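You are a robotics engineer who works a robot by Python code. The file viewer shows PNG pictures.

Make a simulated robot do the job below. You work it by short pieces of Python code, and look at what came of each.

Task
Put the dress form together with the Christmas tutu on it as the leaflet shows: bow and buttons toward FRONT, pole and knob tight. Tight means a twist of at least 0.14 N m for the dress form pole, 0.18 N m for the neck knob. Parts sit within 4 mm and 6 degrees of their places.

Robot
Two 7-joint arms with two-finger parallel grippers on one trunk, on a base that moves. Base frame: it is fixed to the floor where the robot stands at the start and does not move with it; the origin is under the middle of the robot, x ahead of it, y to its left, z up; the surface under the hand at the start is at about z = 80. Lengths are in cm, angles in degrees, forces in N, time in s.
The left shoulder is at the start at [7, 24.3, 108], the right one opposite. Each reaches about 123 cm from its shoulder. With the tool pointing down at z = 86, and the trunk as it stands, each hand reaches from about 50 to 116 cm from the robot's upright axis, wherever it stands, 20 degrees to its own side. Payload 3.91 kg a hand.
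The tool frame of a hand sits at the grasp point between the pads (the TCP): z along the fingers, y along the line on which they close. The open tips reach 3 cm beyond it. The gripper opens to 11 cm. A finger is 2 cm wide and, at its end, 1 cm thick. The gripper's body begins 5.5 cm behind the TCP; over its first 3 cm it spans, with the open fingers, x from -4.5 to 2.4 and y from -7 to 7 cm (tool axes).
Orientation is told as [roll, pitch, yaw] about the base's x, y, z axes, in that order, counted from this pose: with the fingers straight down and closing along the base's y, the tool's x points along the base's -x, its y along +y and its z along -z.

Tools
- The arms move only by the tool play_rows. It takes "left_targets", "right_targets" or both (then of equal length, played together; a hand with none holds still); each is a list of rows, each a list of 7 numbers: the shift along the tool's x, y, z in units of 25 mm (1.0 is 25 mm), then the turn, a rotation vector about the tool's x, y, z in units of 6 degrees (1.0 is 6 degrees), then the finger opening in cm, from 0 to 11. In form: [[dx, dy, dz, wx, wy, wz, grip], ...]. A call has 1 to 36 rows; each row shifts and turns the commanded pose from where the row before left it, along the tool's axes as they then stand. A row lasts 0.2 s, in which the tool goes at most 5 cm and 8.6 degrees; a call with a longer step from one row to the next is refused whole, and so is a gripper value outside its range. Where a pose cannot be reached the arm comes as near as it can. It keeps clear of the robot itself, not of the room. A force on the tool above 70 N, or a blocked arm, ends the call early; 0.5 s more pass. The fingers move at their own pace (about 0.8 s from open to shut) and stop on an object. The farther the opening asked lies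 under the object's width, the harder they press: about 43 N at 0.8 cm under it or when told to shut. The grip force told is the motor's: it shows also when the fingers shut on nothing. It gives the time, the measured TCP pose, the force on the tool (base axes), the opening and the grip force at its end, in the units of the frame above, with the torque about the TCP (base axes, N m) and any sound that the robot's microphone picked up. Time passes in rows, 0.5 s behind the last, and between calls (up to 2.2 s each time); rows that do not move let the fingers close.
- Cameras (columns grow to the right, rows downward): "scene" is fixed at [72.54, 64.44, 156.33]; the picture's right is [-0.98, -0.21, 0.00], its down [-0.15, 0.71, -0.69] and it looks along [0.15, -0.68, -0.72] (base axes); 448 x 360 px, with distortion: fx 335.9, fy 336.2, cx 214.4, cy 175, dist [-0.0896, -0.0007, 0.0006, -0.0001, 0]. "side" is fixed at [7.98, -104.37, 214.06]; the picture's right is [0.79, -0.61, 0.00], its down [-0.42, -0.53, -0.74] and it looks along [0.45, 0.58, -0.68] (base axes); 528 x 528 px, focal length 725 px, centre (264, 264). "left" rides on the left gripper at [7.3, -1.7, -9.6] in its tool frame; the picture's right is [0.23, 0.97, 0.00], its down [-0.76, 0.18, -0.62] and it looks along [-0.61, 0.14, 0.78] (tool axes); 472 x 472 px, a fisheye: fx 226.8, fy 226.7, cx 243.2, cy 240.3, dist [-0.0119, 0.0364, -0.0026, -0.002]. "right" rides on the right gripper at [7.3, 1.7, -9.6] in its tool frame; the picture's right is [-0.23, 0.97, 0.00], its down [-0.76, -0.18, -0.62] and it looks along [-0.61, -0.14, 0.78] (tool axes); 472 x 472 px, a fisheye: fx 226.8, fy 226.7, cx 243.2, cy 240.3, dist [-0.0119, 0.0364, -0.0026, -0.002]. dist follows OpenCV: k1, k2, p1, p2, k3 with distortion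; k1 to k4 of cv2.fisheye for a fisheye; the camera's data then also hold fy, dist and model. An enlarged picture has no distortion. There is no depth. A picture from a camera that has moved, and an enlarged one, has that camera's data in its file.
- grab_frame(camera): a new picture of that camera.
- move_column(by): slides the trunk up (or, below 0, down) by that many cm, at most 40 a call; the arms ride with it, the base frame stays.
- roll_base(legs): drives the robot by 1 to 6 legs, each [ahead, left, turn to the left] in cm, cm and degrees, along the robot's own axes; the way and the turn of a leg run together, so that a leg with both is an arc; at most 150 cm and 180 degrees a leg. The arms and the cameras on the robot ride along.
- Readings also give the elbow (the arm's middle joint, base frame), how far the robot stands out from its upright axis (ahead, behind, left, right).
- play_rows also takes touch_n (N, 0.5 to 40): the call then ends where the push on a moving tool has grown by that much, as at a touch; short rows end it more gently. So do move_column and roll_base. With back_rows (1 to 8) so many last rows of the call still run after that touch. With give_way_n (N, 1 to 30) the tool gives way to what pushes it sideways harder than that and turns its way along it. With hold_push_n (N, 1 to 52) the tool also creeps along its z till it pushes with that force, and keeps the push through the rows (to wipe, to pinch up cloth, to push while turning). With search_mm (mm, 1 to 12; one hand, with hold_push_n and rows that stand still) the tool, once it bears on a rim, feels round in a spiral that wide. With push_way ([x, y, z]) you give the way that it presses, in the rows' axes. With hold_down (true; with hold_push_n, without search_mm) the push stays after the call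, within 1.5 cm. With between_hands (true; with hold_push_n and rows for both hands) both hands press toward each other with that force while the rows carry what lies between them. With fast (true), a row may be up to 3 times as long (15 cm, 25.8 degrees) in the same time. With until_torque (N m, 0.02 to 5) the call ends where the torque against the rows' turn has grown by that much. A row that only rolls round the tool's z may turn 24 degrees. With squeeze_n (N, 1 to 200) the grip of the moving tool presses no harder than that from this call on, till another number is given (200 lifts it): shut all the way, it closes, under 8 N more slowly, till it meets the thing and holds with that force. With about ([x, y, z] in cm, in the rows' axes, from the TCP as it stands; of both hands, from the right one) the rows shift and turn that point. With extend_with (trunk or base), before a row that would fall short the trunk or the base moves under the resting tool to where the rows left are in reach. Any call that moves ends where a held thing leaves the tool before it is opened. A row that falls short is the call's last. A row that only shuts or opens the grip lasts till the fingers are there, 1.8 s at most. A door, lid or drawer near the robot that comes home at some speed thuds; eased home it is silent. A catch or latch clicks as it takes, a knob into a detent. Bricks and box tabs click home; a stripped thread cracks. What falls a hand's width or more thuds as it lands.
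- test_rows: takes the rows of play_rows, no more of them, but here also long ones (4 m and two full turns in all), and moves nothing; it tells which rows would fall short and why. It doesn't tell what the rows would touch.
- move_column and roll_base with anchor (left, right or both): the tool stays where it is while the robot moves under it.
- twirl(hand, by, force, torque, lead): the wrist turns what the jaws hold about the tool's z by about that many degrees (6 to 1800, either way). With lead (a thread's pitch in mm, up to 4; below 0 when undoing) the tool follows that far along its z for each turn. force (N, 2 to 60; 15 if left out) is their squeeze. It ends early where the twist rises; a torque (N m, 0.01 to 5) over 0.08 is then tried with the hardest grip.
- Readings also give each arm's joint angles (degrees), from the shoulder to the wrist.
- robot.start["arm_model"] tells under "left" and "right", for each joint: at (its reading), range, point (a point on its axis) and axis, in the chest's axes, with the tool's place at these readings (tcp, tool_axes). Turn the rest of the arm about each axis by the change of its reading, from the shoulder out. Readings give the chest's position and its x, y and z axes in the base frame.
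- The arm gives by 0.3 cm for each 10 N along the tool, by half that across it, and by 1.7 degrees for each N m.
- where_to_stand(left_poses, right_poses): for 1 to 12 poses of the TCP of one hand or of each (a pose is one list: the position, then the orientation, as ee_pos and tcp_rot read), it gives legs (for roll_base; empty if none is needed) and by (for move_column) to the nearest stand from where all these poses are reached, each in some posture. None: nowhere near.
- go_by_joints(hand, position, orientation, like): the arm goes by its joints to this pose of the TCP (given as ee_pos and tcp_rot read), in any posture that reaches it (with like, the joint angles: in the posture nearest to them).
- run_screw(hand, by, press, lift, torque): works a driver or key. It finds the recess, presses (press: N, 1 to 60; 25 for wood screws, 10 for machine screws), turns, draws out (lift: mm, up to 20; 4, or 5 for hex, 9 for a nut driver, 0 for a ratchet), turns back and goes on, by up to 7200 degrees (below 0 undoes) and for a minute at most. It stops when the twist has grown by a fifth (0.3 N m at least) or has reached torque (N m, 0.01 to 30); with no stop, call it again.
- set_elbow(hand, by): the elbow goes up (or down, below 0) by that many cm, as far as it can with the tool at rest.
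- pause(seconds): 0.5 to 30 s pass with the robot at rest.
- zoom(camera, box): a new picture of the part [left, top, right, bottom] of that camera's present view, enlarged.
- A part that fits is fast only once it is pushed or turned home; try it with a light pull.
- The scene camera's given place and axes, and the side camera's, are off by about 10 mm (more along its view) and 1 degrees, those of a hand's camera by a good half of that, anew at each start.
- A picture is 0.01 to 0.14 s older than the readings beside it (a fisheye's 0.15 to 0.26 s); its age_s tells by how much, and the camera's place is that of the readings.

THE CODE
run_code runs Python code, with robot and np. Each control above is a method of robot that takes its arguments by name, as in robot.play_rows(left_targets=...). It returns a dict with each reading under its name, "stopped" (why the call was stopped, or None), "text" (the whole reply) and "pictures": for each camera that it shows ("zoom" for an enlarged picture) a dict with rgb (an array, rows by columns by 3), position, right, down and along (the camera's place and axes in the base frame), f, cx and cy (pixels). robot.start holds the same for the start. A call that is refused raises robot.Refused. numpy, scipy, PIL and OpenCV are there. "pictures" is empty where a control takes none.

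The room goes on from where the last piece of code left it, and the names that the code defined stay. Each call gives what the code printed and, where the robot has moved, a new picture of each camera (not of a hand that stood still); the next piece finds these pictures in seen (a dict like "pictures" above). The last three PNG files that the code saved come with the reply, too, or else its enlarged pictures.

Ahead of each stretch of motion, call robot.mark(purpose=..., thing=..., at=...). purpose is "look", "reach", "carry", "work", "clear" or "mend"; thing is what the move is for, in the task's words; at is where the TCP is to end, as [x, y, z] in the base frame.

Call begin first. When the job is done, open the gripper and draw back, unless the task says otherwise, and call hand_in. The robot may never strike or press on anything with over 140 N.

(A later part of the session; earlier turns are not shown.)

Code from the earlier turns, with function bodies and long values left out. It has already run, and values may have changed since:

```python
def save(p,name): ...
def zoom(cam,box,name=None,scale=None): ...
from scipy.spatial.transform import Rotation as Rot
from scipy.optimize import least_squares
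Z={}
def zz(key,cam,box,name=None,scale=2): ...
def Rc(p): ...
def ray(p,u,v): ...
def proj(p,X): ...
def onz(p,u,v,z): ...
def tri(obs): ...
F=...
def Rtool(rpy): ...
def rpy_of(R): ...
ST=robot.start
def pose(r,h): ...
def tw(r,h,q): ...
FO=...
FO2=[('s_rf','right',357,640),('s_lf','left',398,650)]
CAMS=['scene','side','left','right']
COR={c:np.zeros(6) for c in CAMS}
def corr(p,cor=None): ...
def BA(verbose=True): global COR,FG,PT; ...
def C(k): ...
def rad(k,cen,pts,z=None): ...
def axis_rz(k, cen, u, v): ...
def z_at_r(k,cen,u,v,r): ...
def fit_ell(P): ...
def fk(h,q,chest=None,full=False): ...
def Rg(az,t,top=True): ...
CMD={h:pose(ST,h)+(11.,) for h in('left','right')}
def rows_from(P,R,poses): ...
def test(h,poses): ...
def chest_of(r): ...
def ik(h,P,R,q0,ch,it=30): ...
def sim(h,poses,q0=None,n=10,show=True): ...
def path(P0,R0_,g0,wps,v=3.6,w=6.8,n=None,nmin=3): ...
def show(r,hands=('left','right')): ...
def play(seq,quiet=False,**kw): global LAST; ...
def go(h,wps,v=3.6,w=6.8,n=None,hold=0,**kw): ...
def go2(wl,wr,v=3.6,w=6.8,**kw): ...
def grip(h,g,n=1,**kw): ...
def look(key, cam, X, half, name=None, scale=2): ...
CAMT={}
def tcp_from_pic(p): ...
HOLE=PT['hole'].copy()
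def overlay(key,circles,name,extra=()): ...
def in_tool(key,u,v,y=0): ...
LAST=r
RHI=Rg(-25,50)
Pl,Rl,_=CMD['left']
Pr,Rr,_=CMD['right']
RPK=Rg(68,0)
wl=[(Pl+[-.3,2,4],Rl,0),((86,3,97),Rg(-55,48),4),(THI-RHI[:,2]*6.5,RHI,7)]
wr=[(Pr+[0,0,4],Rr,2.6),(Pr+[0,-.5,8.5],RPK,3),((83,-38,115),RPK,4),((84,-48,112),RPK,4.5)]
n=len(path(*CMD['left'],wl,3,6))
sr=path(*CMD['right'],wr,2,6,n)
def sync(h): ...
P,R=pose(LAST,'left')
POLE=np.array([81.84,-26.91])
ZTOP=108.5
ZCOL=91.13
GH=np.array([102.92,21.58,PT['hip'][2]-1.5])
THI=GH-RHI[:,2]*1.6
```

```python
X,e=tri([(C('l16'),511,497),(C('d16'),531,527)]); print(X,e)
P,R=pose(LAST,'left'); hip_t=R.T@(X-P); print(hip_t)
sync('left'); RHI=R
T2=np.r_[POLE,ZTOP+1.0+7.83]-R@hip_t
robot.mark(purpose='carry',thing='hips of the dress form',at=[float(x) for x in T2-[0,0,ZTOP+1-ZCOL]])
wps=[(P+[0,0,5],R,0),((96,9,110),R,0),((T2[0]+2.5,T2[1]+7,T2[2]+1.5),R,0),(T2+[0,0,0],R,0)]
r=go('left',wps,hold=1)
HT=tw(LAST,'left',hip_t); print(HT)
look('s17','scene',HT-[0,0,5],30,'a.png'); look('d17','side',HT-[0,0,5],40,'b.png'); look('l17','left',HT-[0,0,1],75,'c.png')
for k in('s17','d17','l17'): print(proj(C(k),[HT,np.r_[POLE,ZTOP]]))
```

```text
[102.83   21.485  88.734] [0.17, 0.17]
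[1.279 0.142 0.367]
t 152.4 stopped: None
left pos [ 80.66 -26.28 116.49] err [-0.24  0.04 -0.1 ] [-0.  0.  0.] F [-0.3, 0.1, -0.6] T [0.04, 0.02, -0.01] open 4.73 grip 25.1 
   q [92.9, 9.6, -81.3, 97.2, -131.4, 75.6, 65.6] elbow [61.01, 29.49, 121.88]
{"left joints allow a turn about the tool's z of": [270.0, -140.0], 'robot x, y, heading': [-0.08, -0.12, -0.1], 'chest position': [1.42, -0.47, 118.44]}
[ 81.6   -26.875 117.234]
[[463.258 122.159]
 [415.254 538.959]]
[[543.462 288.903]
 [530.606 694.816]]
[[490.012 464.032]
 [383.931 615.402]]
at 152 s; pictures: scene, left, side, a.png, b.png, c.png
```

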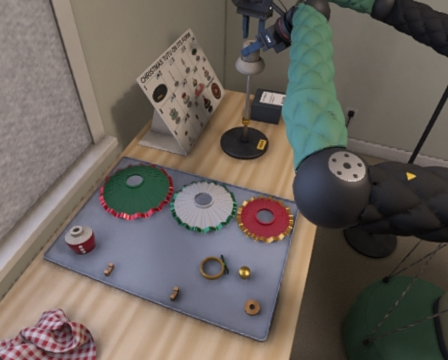

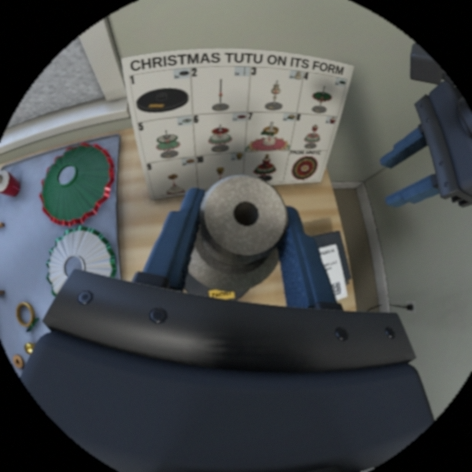

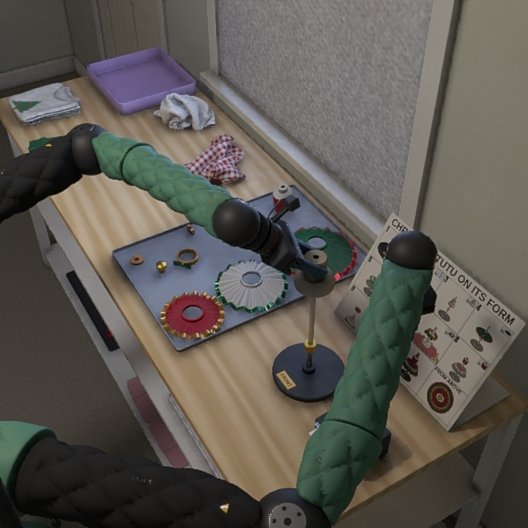

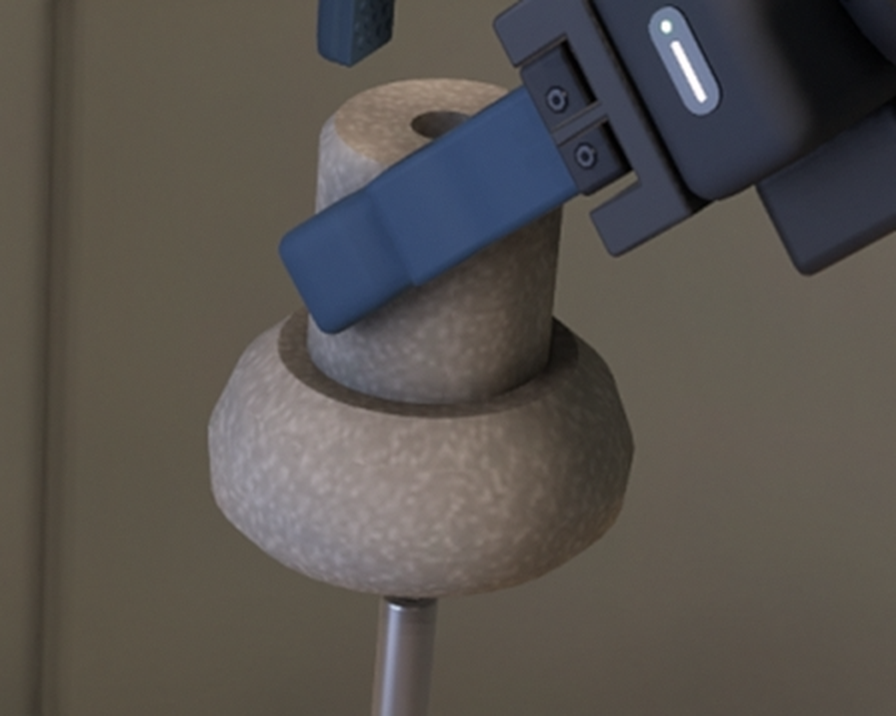

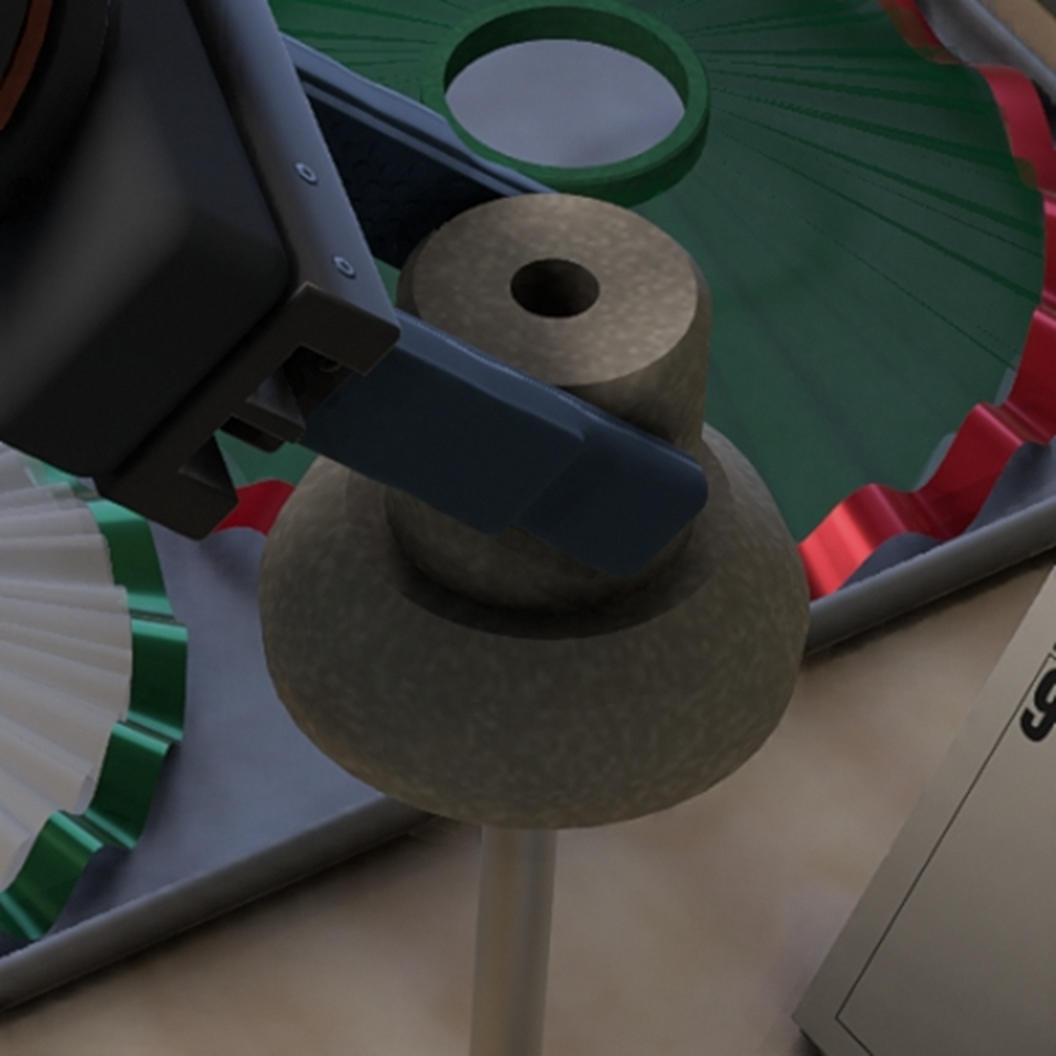

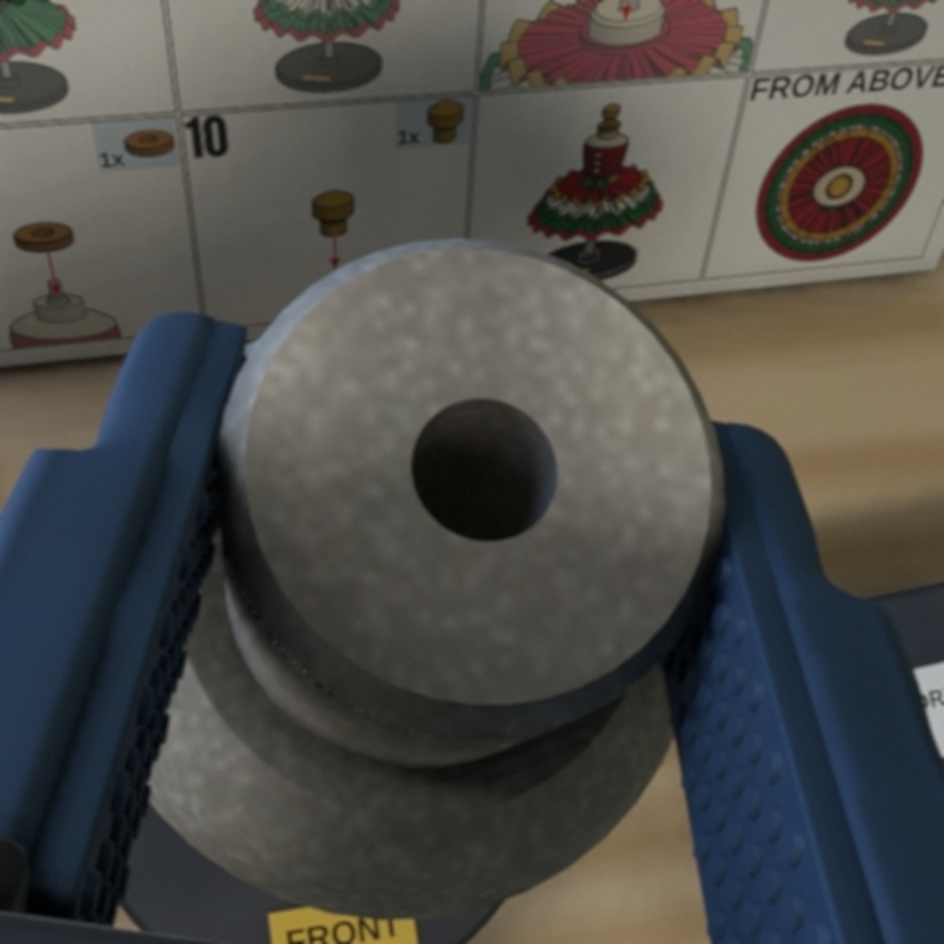

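```python
print('top',tri([(C('s17'),446,125),(C('d17'),555,288)]))
print('bulge',tri([(C('s17'),421,441),(C('d17'),534.5,606)]))
def axis_xy(obs):
    # vertical planes through the rays -> xy of a plumb axis
    A=[];b=[]
    for p,u,v in obs:
        o,d=ray(p,u,v); n=np.array([-d[1],d[0]]);n/=np.linalg.norm(n);A.append(n);b.append(n@o[:2])
    return np.linalg.lstsq(np.array(A),np.array(b),rcond=None)[0]
print(axis_xy([(C('s17'),446,125),(C('d17'),555,288)]),axis_xy([(C('s17'),421,441),(C('d17'),534.5,606)]),'pole',axis_xy([(C('s17'),406,640),(C('d17'),515,900)]))
```

```text
top (array([ 81.895, -26.862, 117.128]), [0.04, 0.04])
bulge (array([ 81.836, -26.96 , 110.57 ]), [0.08, 0.08])
[ 81.921 -26.792] [ 81.887 -26.824] pole [ 81.848 -26.848]
at 152 s; pictures: none, as the robot has not moved
```

```python
sync('left'); P,R,g=CMD['left']
ZL=P[2]-(117.13-7.83-ZCOL); print('expected seat TCP z',ZL)
dz=np.cumsum([.3]*8+[.5,.7]+[.9]*15+[.5,.4,.3,.3,.2,.2,.2,.2]); print(len(dz),dz[-1])
r=play({'left':[(P+[-.04,-.03,-d],R,0) for d in dz]},touch_n=6)
HT=tw(LAST,'left',hip_t); print(HT)
look('s18','scene',HT-[0,0,2],35,'a.png'); look('d18','side',HT-[0,0,2],50,'b.png')
```

```text
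expected seat TCP z 98.32
33 19.4
t 161.3 stopped: stopped in row 30 (left hand): the force on the tool changed by as much as was asked; the commanded pose now lies on the row's line, as far along as the tool got
left pos [ 80.63 -26.36  98.55] err [0. 0. 0.] [0. 0. 0.] F [-1.8, -0.8, -0.5] T [-0.01, 0.06, 0.01] open 4.73 grip 25.0 
   q [82.5, 10.0, -89.2, 97.5, -144.4, 69.3, 71.3] elbow [60.66, 29.88, 111.67]
{"left joints allow a turn about the tool's z of": [300.0, -130.0], 'robot x, y, heading': [-0.08, -0.12, -0.1], 'chest position': [1.13, -0.47, 118.5], 'stopped in row 30 (left hand)': "the force on the tool changed by as much as was asked; the commanded pose now lies on the row's line, as far along as the tool got"}
[ 81.572 -26.955  99.292]
at 161 s; pictures: scene, left, side, a.png, b.png
```

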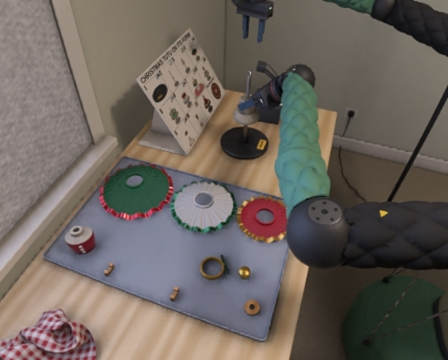

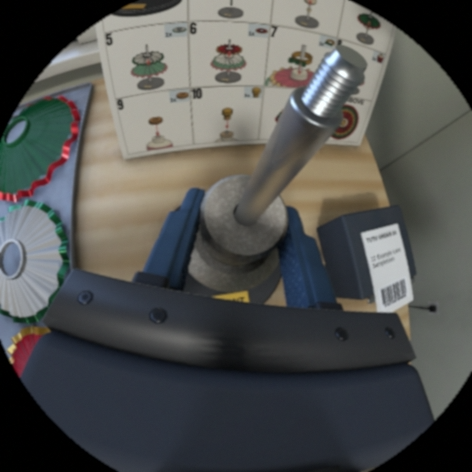

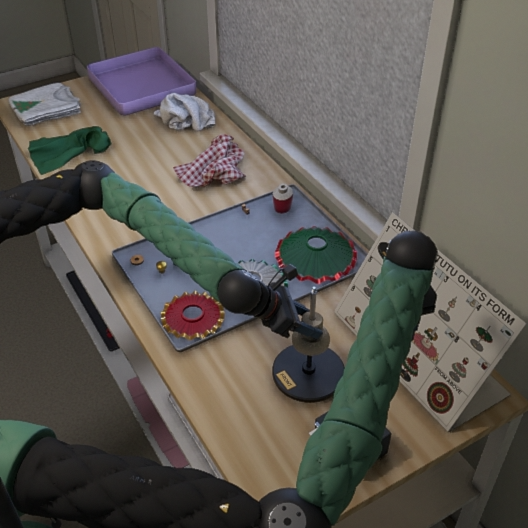

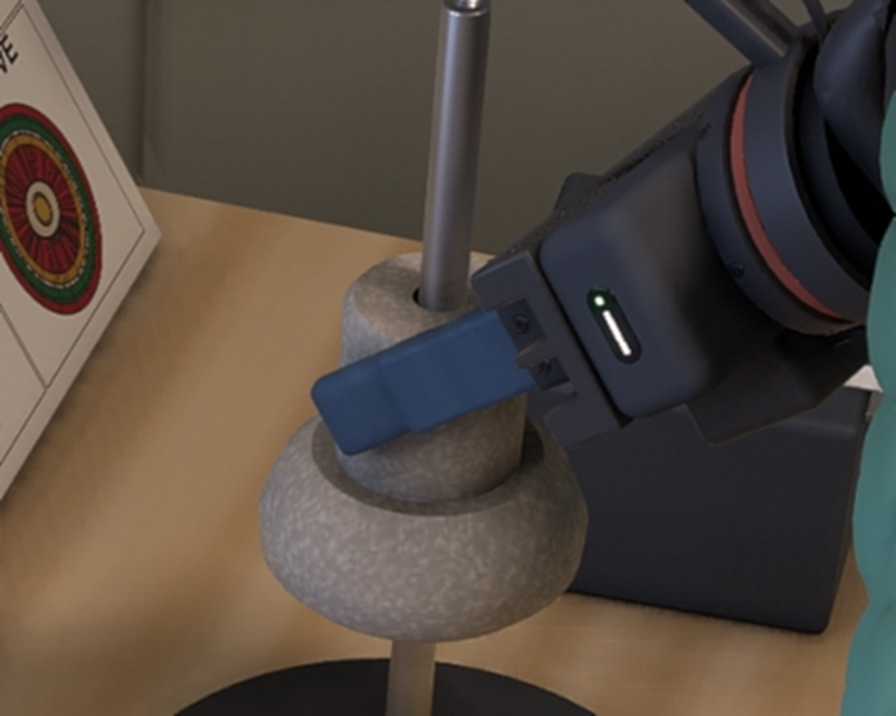

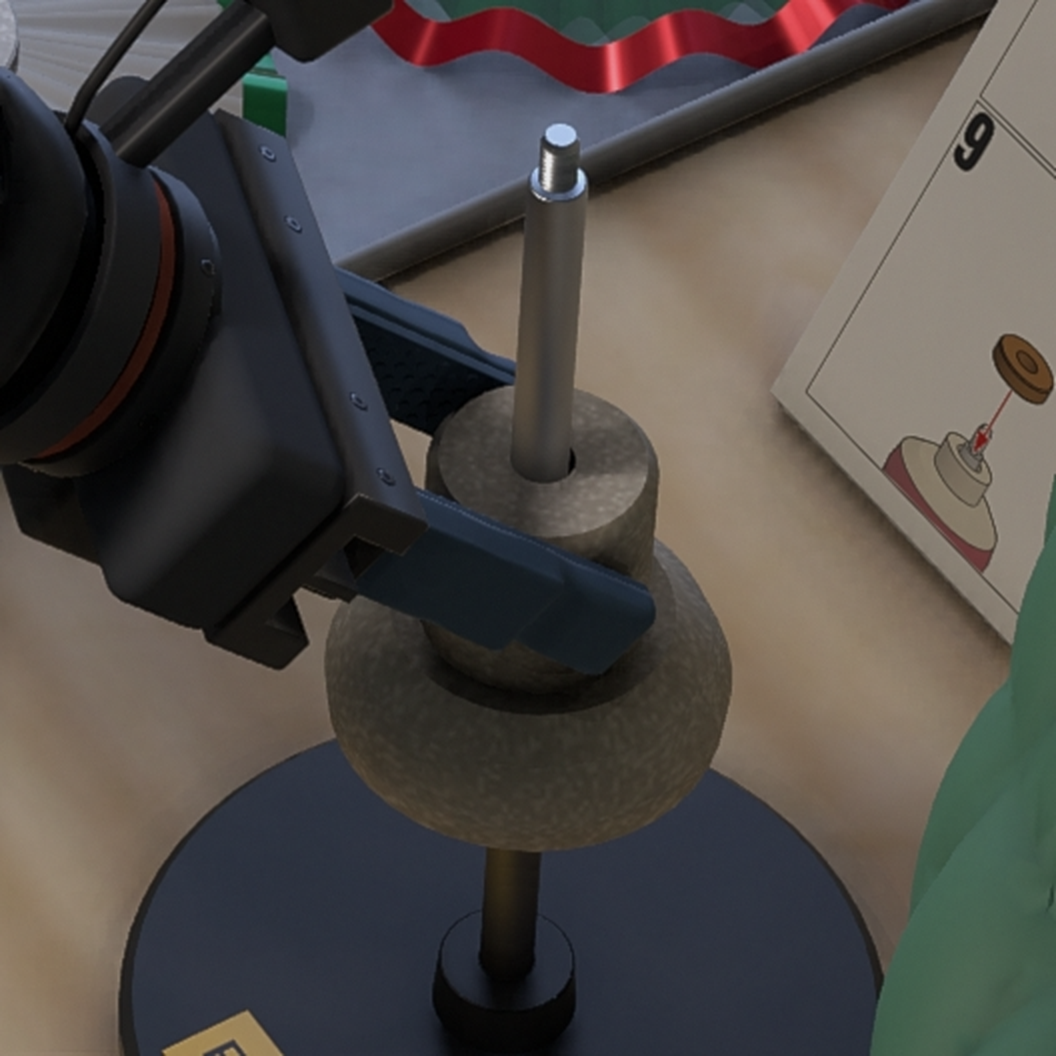

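```python
print('hip top',tri([(C('s18'),438,296),(C('d18'),543,462)]))
RT=Rg(-25,50)
def ring_tcp(c,depth,R):
    # the fingers' lowest corner goes 'depth' under the ring's top, on its axis
    return np.array([c[0],c[1],c[2]-depth])-R@np.array([-0.96,0,2.93])
TG=ring_tcp(PT['green'],0.72,RT)
P,R,g=CMD['left']
robot.mark(purpose='clear',thing='hips of the dress form',at=[float(x) for x in P-R[:,2]*6])
r=grip('left',7,n=1,quiet=True)
robot.mark(purpose='reach',thing='green tutu tier',at=[float(x) for x in TG])
wps=[(P-R[:,2]*5.5,R,7),((78,-14,102),RT,7.3),((96,2,97),RT,7.6),(TG+[-2.0,.9,3.5],RT,7.6)]
r=go('left',wps,hold=1)
look('l19','left',PT['green'],70,'a.png'); print(proj(C('l19'),PT['green']))
look('d19','side',PT['green'],45,'b.png'); print(proj(C('d19'),PT['green']))
look('s19','scene',HOLE+[0,0,14],50,'c.png')
```

```text
hip top (array([ 81.919, -26.975,  99.112]), [0.07, 0.07])
t 165.7 stopped: None
left pos [106.85   4.36  90.83] err [ 0.1  -0.02  0.01] [-0.3 -0.4 -0.2] F [-0.1, -0.1, -0.5] T [0.0, -0.02, 0.0] open 7.48 grip 0.2 
   q [80.5, 26.5, -89.9, 73.9, -125.8, 38.4, 37.8] elbow [56.51, 45.12, 109.71]
{"left joints allow a turn about the tool's z of": [260.0, -180.0], 'robot x, y, heading': [-0.08, -0.12, -0.1], 'chest position': [1.32, -0.31, 118.02]}
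[477.953 502.338]
[525.339 526.422]
at 166 s; pictures: scene, left, side, a.png, b.png, c.png
```

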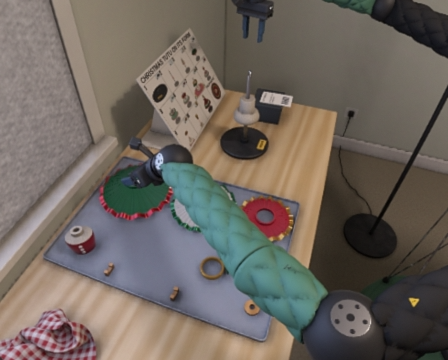

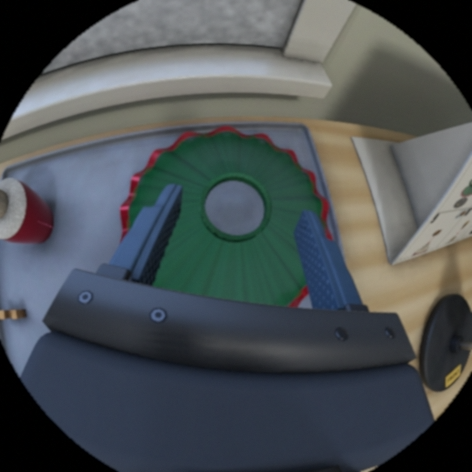

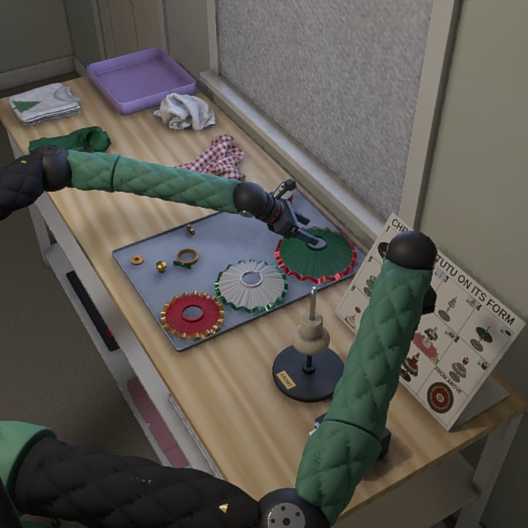

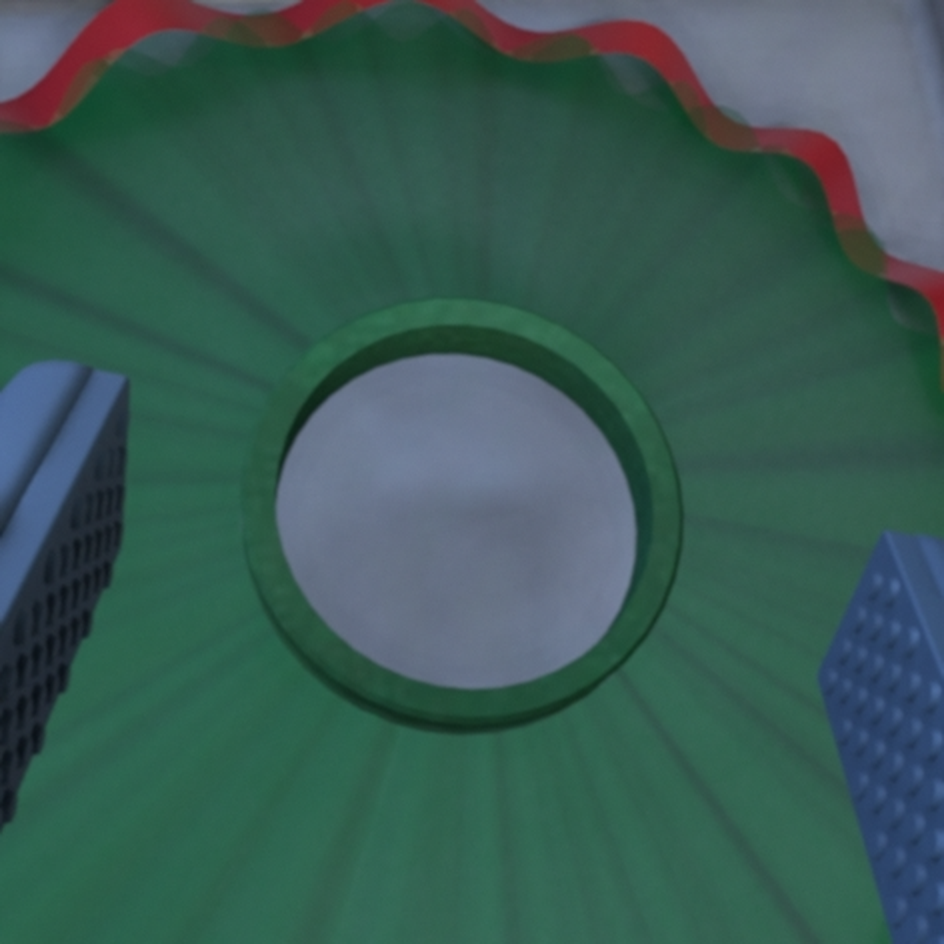

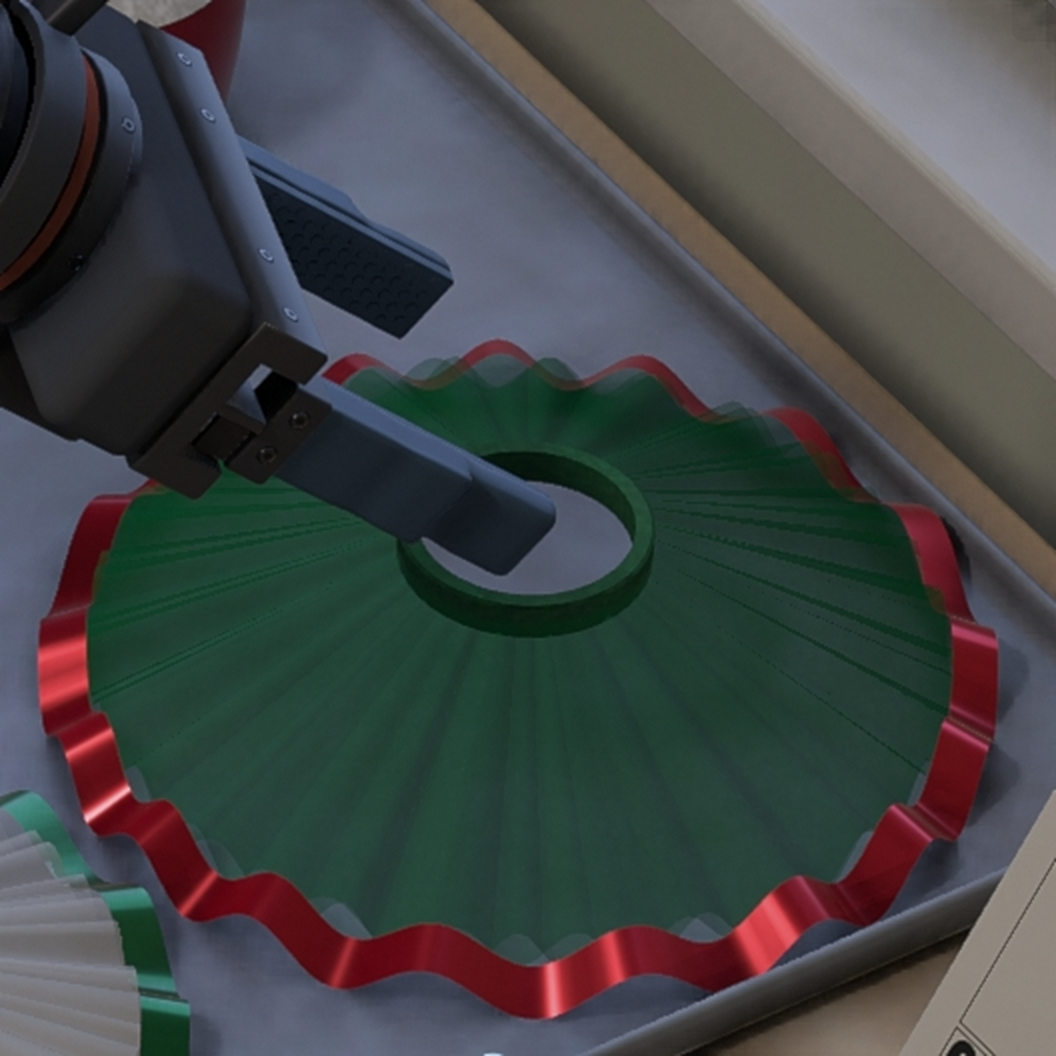

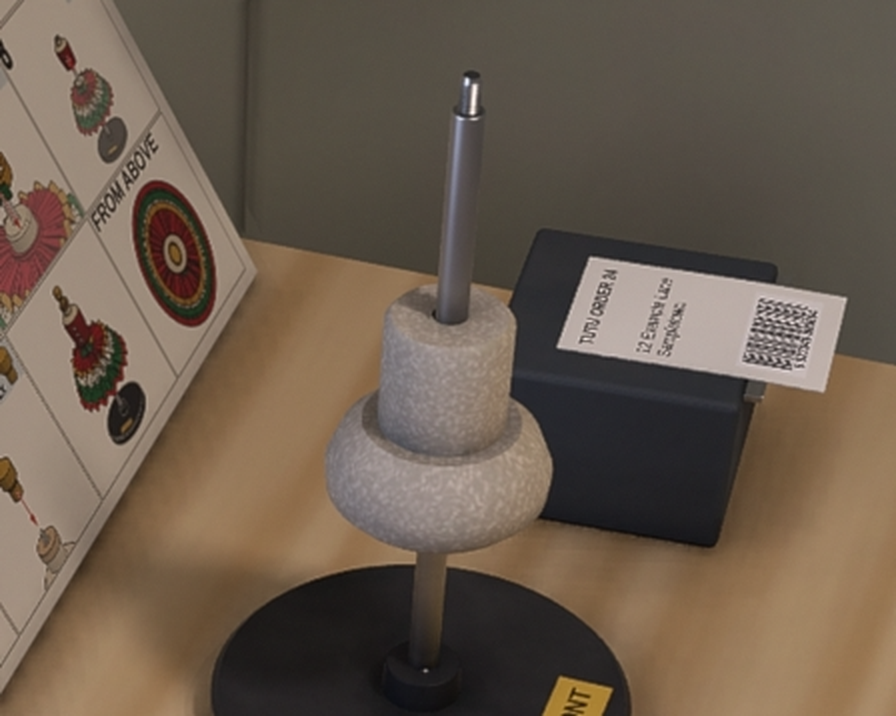

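```python
acc={'left':[],'right':[]}
for k,p in Z.items():
    if p['cam'] in acc and k in('l_small','l1','l3','l9','l10','l11','l13','l16','l17','l19','r_base','r2','r4','r5','r7','r8'):
        P,R=pose(p['state'],p['cam']); t=R.T@(p['position']-P); M=Rc(p)@R
        acc[p['cam']].append((t,M)); print(k,t,np.degrees(Rot.from_matrix(M@CAMT[p['cam']][1].T).as_rotvec()))
```

```text
r_base [ 7.414  1.65  -9.594] [-0.  0.  0.]
l_small [ 7.407 -1.82  -9.607] [ 0. -0. -0.]
l1 [ 7.297 -1.626 -9.557] [-0.148 -0.083 -0.114]
r2 [ 7.334  1.73  -9.754] [-0.111  0.053  0.081]
l3 [ 7.307 -1.607 -9.607] [-0.102 -0.062 -0.039]
r4 [ 7.414  1.657 -9.691] [0.018 0.109 0.006]
r5 [ 7.424  1.657 -9.681] [0.017 0.111 0.001]
r7 [ 7.234  1.642 -9.527] [-0.171  0.065  0.038]
r8 [ 7.451  1.643 -9.493] [-0.205  0.041  0.013]
l9 [ 7.115 -1.646 -9.863] [-0.104 -0.051 -0.103]
l10 [ 7.115 -1.646 -9.863] [-0.088 -0.045 -0.09 ]
l11 [ 7.121 -1.635 -9.857] [-0.099 -0.035 -0.092]
l13 [ 7.259 -1.764 -9.7  ] [-0.234 -0.015 -0.014]
l16 [ 7.181 -1.596 -9.696] [ 0.001  0.108 -0.11 ]
l17 [ 7.272 -1.683 -9.681] [-0.086 -0.077 -0.002]
l19 [ 7.228 -1.864 -9.708] [-0.011 -0.02  -0.123]
at 166 s; pictures: none, as the robot has not moved
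```

```python
for h,sg in(('left',-1),('right',1)):
    CAMT[h]=(np.array([7.31,1.68*sg,-9.65]),Rot.from_matrix([m for t,m in acc[h]]).mean().as_matrix())
F['hip']+=[('l13',500,486),('d15',529,530)]
F['bod']+=[('l14',526,408),('d15',793,331)]
F['green']+=[('l15',374,591),('l19',463.5,506.5)]
F['hole']+=[('l9',458,641),('d13',501,888),('s13',426,612)]
F['lab_a']+=[('s13',513,690),('d13',287,930)];F['lab_b']+=[('s13',560,699),('d13',215,963)]
FO+=[('l19','left',1,-1,130,377),('l19','left',1,1,886,532),('l19','left',-1,1,818,677),('d19','left',1,1,453,281),('d19','left',-1,1,402,338),
 ('d15','left',1,1,403,415),('d15','left',-1,1,367,456),('l13','left',1,1,782,701),('l13','left',-1,1,726,828),('l13','left',1,-1,164,574),
 ('r7','right',1,1,730,400),('r7','right',1,-1,218,510),('r7','right',-1,-1,316,757)]
def BA(verbose=True):
    global COR,PT,FG
    names=list(F)
    X0=[tri([(corr(Z[a]),u,v) for a,u,v in F[k]])[0] for k in names]
    def un(x):
        return {c:x[6*i:6*i+6] for i,c in enumerate(CAMS)},x[24:27],dict(zip(names,x[27:].reshape(-1,3)))
    def sig(a,X,noisy):
        p=Z[a]; fs=p['f']*p['s']; d=np.linalg.norm(X-p['position'])
        return np.sqrt(2.5**2+noisy*((fs*.08/d)**2+(fs*.0012*(p['cam'] in CAMT))**2))
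    SG={(k,a):sig(a,X,Z[a]['cam'] in CAMT) for k,X in zip(names,X0) for a,u,v in F[k]}
    def res(x,det=False):
        cor,g,P=un(x); out=[];D=[];Q={}
        def q(a):
            if a not in Q: Q[a]=corr(Z[a],cor)
            return Q[a]
        for k in names:
            for a,u,v in F[k]:
                e=(proj(q(a),P[k])-[u,v])/SG[k,a]; out+=list(e); D.append((k,a,e.round(1)))
        for a,h,sx,sy,u,v in FO:
            st=Z[a]['state']; op=st[h+'_opening']; t=np.array((sx*g[0],sy*(op/2+g[1]),g[2]))
            own=Z[a]['cam']==h
            Pp,Rp=tcp_from_pic(Z[a]) if own else pose(st,h)
            X=Pp+Rp@t
            e=(proj(q(a),X)-[u,v])/(3.5 if own else sig(a,X,1)); out+=list(e); D.append((h,a,e.round(1)))
        for a,h,u,v in FO2:
            e=(proj(q(a),tw(Z[a]['state'],h,(0,6.35+g[1],g[2]-.1)))-[u,v])/8; out+=list(e); D.append((h,a,e.round(1)))
        for c in CAMS:
            s=(np.array([.7,.7,1.3,.8,.8,.8]) if c in('scene','side') else np.array([.35,.35,.5,.5,.5,.5]))
            out+=list(cor[c]/s)
        out+=[(g[0]-1)/.05,g[1]/.1,(g[2]-3)/.15]
        zl=[P['lab_'+c][2] for c in 'abcd']; out+=list((np.array(zl)-np.mean(zl))/.02)
        out+=[(P['ptop'][2]-P['pbot'][2])/.05,(P['trayRN'][2]-P['trayLN'][2])/.1]
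        if det: return D
        return np.array(out)
    x0=np.concatenate([COR[c] for c in CAMS]+[FG]+X0)
    s=least_squares(res,x0,loss='soft_l1',f_scale=1.5)
    COR,FG,PT=un(s.x)
    if verbose:
        print('cost',s.cost,'fg',FG)
        for c in CAMS: print(c,COR[c])
        for k in names: print(k,PT[k])
        print([d for d in res(s.x,True) if np.abs(d[2]).max()>1.8])
BA()
print('green by left',onz(C('l19'),463.5,506.5,PT['green'][2]), tcp_from_pic(Z['l19'])[0], LAST['left_ee_pos'])
print('top',tri([(C('s13'),466,124),(C('d13'),546,201)]),'collar',tri([(C('s13'),437,476),(C('d13'),515,686)]))
print('ring bottom',z_at_r('d19',PT['green'],528,637,2.95),'ring r',rad('l19',onz(C('l19'),463.5,506.5,PT['green'][2]),[(242,500),(683,515),(455,297),(276,505),(651,510)]))
```

```text
cost 357.62692832492723 fg [0.943 0.041 2.949]
scene [ 0.389 -0.638 -0.614 -0.549  0.27   0.506]
side [-1.23  -1.924 -2.523  1.069 -0.608 -0.662]
left [ 0.155 -0.208  0.654  0.228  0.523 -0.57 ]
right [ 0.773 -0.174  0.793 -0.47   0.122 -0.299]
hole [ 81.813 -27.224  82.297]
lab_a [ 77.069 -24.025  81.153]
lab_b [ 74.839 -23.731  81.161]
lab_c [ 74.182 -28.753  81.158]
lab_d [ 76.386 -29.064  81.158]
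cap [70.523 31.201 80.638]
knob [73.632 23.473 83.204]
sash [81.831 23.354 81.078]
bowknot [78.952 21.62  80.665]
hip [103.377  21.34   87.772]
bod [117.176  24.576  87.194]
ptop [84.585 32.609 81.488]
pbot [111.372  29.311  81.491]
green [110.597   2.355  84.637]
white [88.835  3.771 82.958]
red [70.663  4.632 81.618]
trayRN [61.362 -2.598 80.819]
trayLN [66.852 38.034 80.872]
boxlab1 [ 79.042 -44.285  86.718]
[('hole', 'l9', array([-0.9, -2.4])), ('hip', 'l13', array([ 0.3, -1.9])), ('ptop', 'l2h', array([-2.1,  0.1])), ('green', 'l15', array([-2.8,  0.1])), ('green', 'l19', array([ 5.6, -0.9])), ('trayRN', 'd_red', array([ 3.2, -0.8])), ('trayRN', 'l_red', array([ 0.5, -2.2])), ('left', 'd19', array([15.5, 43.4])), ('left', 'd19', array([14.9, 43.4])), ('left', 'd15', array([ 9.1, 35.6])), ('left', 'd15', array([ 8.8, 35.7]))]
green by left [110.639   2.869  84.637] [106.826   4.573  90.799] [106.85, 4.36, 90.83]
top (array([ 81.964, -27.055, 108.16 ]), [0.06, 0.06]) collar (array([ 81.896, -27.202,  90.503]), [0.02, 0.02])
ring bottom 83.82 ring r [2.93, 3.07, 3.05, 2.49, 2.61]
at 166 s; pictures: none, as the robot has not moved
```

```python
FO=[(a,h,sx,(-1 if a in('d19','d15') else sy),u,v) for a,h,sx,sy,u,v in FO]
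BA()
print('green by left',onz(C('l19'),463.5,506.5,PT['green'][2]), tcp_from_pic(Z['l19'])[0], LAST['left_ee_pos'])
print('top',tri([(C('s13'),466,124),(C('d13'),546,201)]),'collar',tri([(C('s13'),437,476),(C('d13'),515,686)]))
print('ring bottom',z_at_r('d19',PT['green'],528,637,2.95),'ring r',rad('l19',onz(C('l19'),463.5,506.5,PT['green'][2]),[(242,500),(683,515),(455,297),(276,505),(651,510)]))
```

```text
cost 36.08816552440668 fg [0.958 0.104 3.046]
scene [ 0.522 -0.206 -0.352 -0.881  0.313  0.591]
side [-0.528 -0.26  -0.713  0.455 -0.297 -0.358]
left [ 0.165 -0.251  0.426  0.376  0.511 -0.341]
right [ 0.687 -0.283  0.604 -0.118 -0.26  -0.309]
hole [ 81.789 -26.922  82.843]
lab_a [ 77.081 -23.773  81.681]
lab_b [ 74.868 -23.493  81.688]
lab_c [ 74.217 -28.49   81.685]
lab_d [ 76.409 -28.798  81.686]
cap [70.447 31.183 81.111]
knob [73.577 23.517 83.606]
sash [81.692 23.427 81.579]
bowknot [78.843 21.684 81.145]
hip [103.043  21.535  88.283]
bod [116.563  24.801  87.86 ]
ptop [84.414 32.642 82.008]
pbot [110.924  29.383  82.005]
green [110.294   2.755  85.217]
white [88.727  3.928 83.4  ]
red [70.667  4.696 82.043]
trayRN [61.432 -2.556 81.25 ]
trayLN [66.774 37.929 81.317]
boxlab1 [ 79.049 -43.85   87.312]
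[('green', 'l19', array([3.4, 1.5])), ('trayLN', 'l_small', array([0.3, 2.3]))]
green by left [110.489   3.003  85.217] [106.826   4.573  90.799] [106.85, 4.36, 90.83]
top (array([ 81.878, -26.898, 108.327]), [0.03, 0.03]) collar (array([ 81.849, -26.924,  90.926]), [0.01, 0.01])
ring bottom 84.39 ring r [2.87, 3.0, 2.98, 2.44, 2.56]
at 166 s; pictures: none, as the robot has not moved
```

```python
POLE=np.array([81.86,-26.91]); ZTOP=108.33; ZSH=107.03; ZCOL=90.93
def ring_tcp(c,depth,R):
    return np.array([c[0],c[1],c[2]-depth])-R@np.array([-0.96,0,3.03])
GC=np.array([110.38,2.82,85.22])
sync('left'); TG=ring_tcp(GC,0.72,RT)
r=go('left',[(TG+[-.3,.15,1.3],RT,7.1),(TG,RT,7.0)],v=1.2,touch_n=4)
look('d20','side',GC,30,'b.png')
if not r['stopped']:
    r=grip('left',0,n=3,squeeze_n=20)
look('l20','left',GC,75,'a.png'); print(proj(C('l20'),GC))
look('d21','side',GC,30,'c.png'); print(proj(C('d21'),GC))
```

```text
t 168.4 stopped: stopped in row 7 (left hand): the force on the tool changed by as much as was asked; the commanded pose now lies on the row's line, as far along as the tool got
left pos [108.76   3.61  87.76] err [0. 0. 0.] [0. 0. 0.] F [-0.3, -0.5, 1.8] T [-0.05, -0.01, -0.04] open 7.04 grip 1.0 
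   q [78.9, 23.5, -89.8, 68.0, -124.1, 36.5, 34.8] elbow [57.17, 42.37, 108.25]
{"left joints allow a turn about the tool's z of": [250.0, -180.0], 'robot x, y, heading': [-0.08, -0.12, -0.1], 'chest position': [1.31, -0.32, 118.01], 'stopped in row 7 (left hand)': "the force on the tool changed by as much as was asked; the commanded pose now lies on the row's line, as far along as the tool got"}
[476.033 492.667]
[525.759 535.173]
at 168 s; pictures: scene, left, side, b.png, a.png, c.png
```

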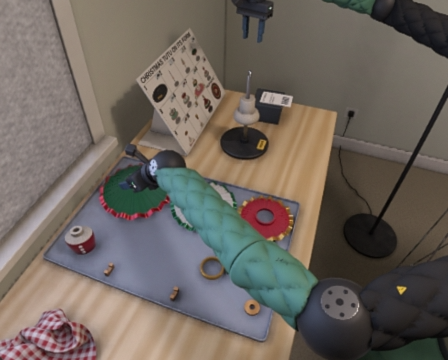

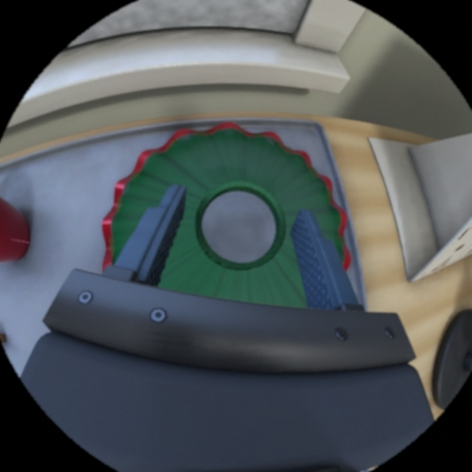

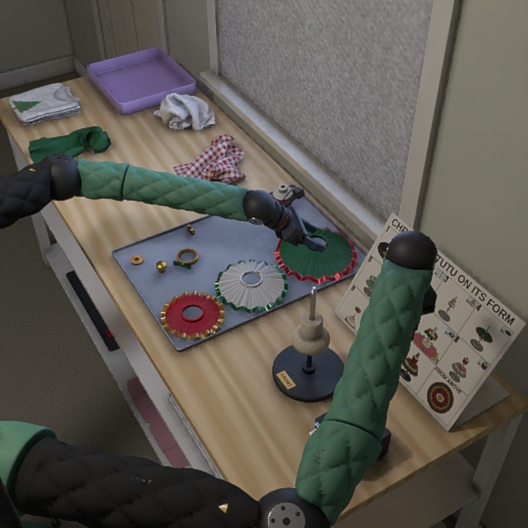

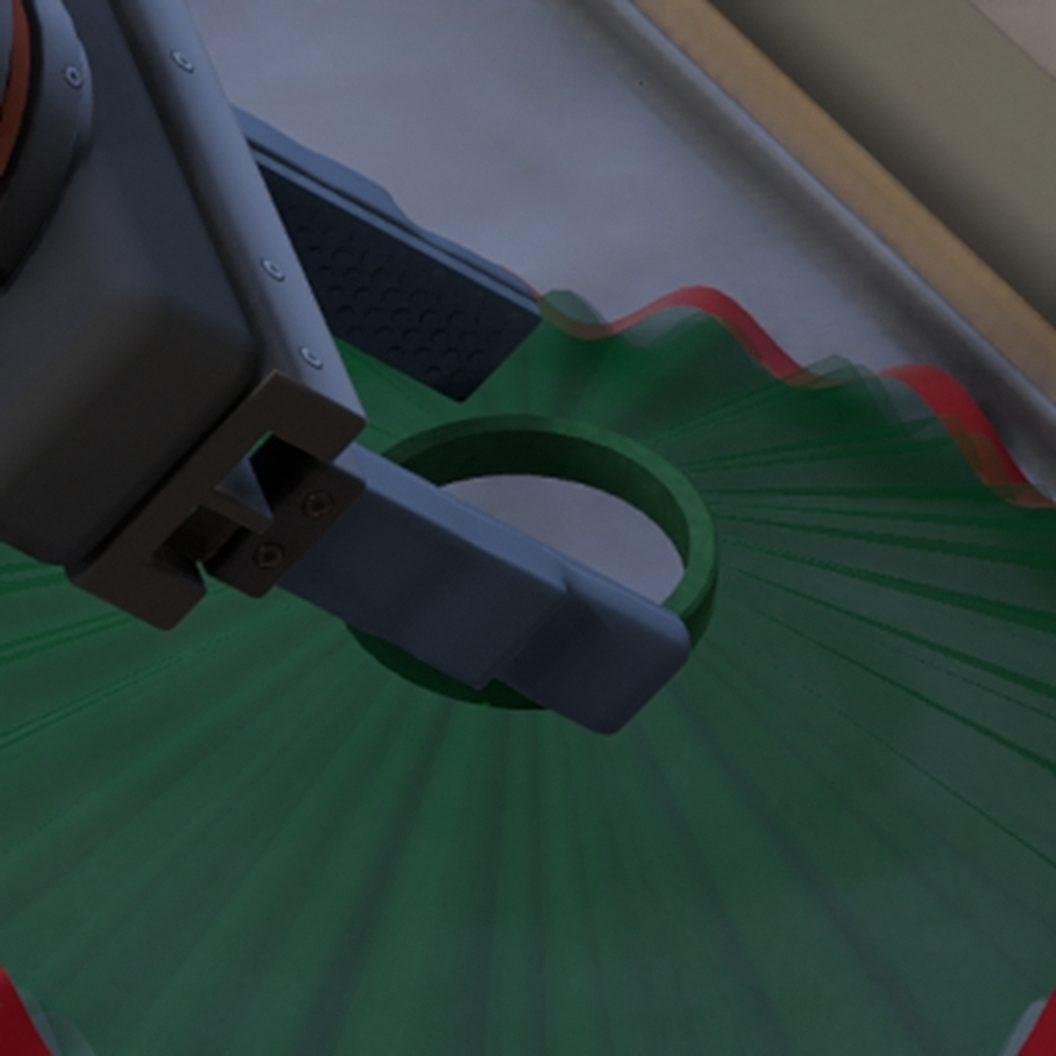

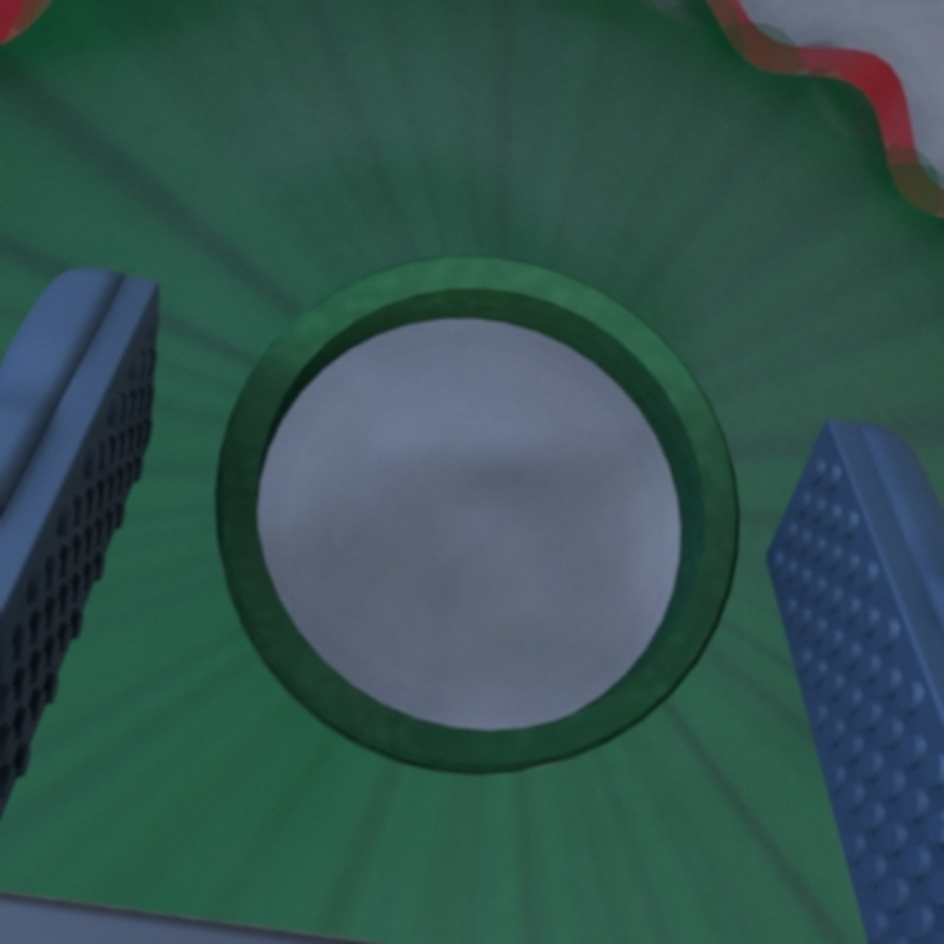

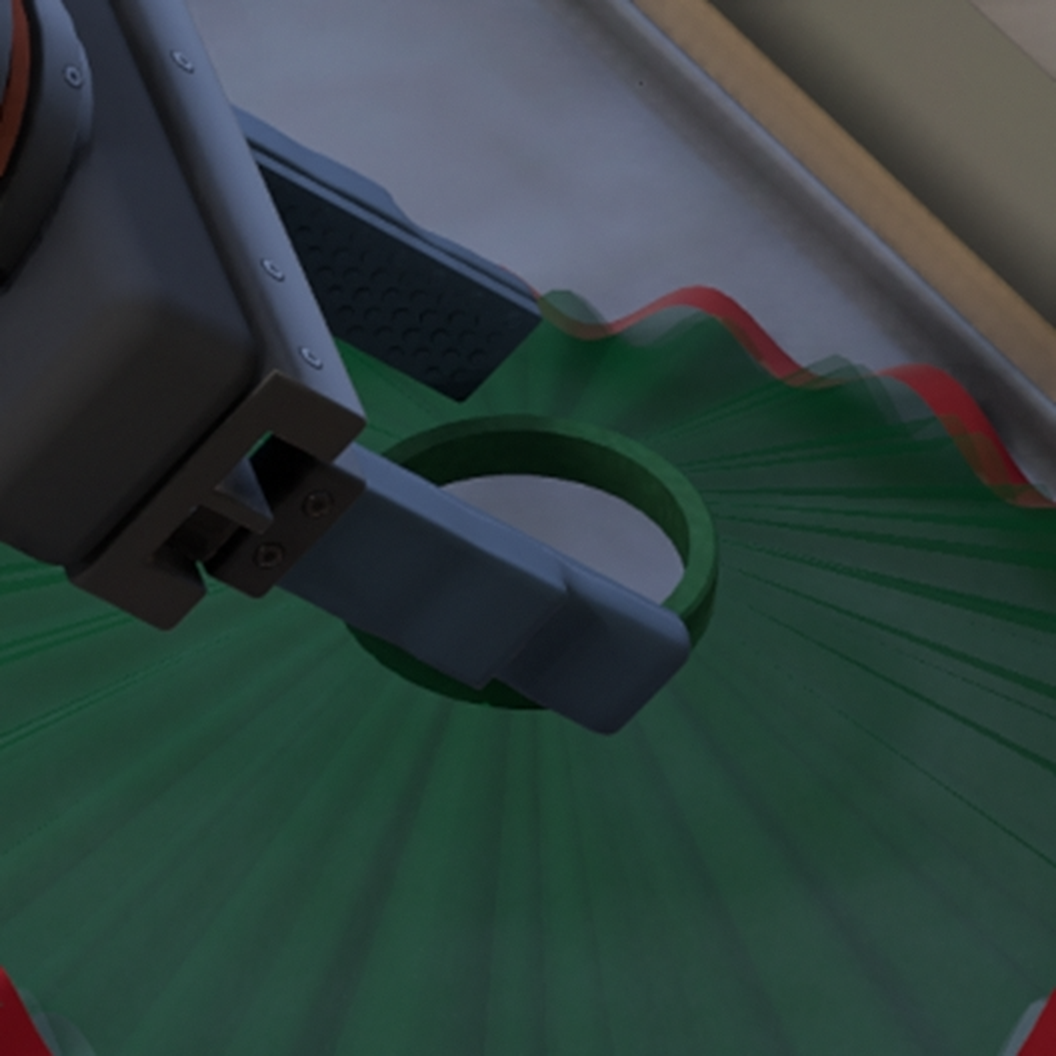

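```python
print(TG, rpy_of(RT), LAST['left_tcp_rot'])
Xc,e=tri([(C('l20'),479,510),(C('d20'),523,533)]); print('ring',Xc,e)
for sy in(1,-1):
    X=tw(LAST,'left',(-.96,sy*3.62,3.04)); print(sy,X,proj(C('d20'),X),proj(C('l20'),X),np.linalg.norm(X[:2]-Xc[:2]))
print('far x+ corner',tri([(C('l20'),159,285),(C('d20'),541,318)]),tw(LAST,'left',(.96,-3.62,3.04)))
overlay('d20',[(Xc,2.95,(255,0,0)),(Xc-[0,0,1],2.95,(255,255,0)),(Xc,2.5,(255,0,0))],'a.png')
look('s20','scene',GC,35,'b.png')
r=robot.pause(seconds=0.6); LAST=r; print(r['text'])
```

```text
[108.836   3.54   87.183] [  0.  50. 155.] [0.4, 49.9, 155.5]
ring [110.228   2.827  85.328] [0.08, 0.08]
1 [108.786  -0.403  85.084] [587.192 694.294] [775.25  559.001] 3.5374067604253474
-1 [111.823   6.169  85.051] [452.365 394.705] [144.573 444.669] 3.703093731359685
far x+ corner (array([113.034,   5.592,  86.359]), [0.04, 0.04]) [112.949   5.656  86.52 ]
time: 169.0
left_ee_pos: [108.71, 3.56, 87.71]
left_tcp_rot: [0.4, 49.9, 155.5]
left_wrist_force: [-0.6, -0.6, 2.1]
left_mean force: [-0.69, -0.25, 1.3]
left_torque: [-0.08, 0.04, -0.01]
left_opening: 7.05
left_grip_force: 0.4
left_joint angles: [78.9, 23.6, -89.8, 68.1, -124.1, 36.4, 34.8]
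left_elbow: [57.03, 42.51, 108.21]
right_ee_pos: [83.98, -48.04, 112.08]
right_tcp_rot: [0.0, 0.1, -111.9]
right_wrist_force: [0.2, 0.0, 0.9]
right_mean force: [-0.01, -0.27, -0.28]
right_torque: [0.02, 0.02, 0.02]
right_opening: 4.44
right_grip_force: 0.1
right_joint angles: [90.9, 58.0, -76.1, 87.4, -90.6, 104.2, -38.7]
right_elbow: [38.33, -68.45, 119.48]
trunk travel left (down, up): [-62.7, 31.3]
robot x, y, heading: [-0.08, -0.12, -0.1]
stands out: [113.3, 27.0, 50.6, 77.2]
chest position: [1.28, -0.32, 118.02]
chest axes: [[0.9999, 0.0, -0.0109], [0.0, 1.0, 0.0027], [0.0109, -0.0027, 0.9999]]
at 169 s; pictures: scene, side, a.png, b.png
```

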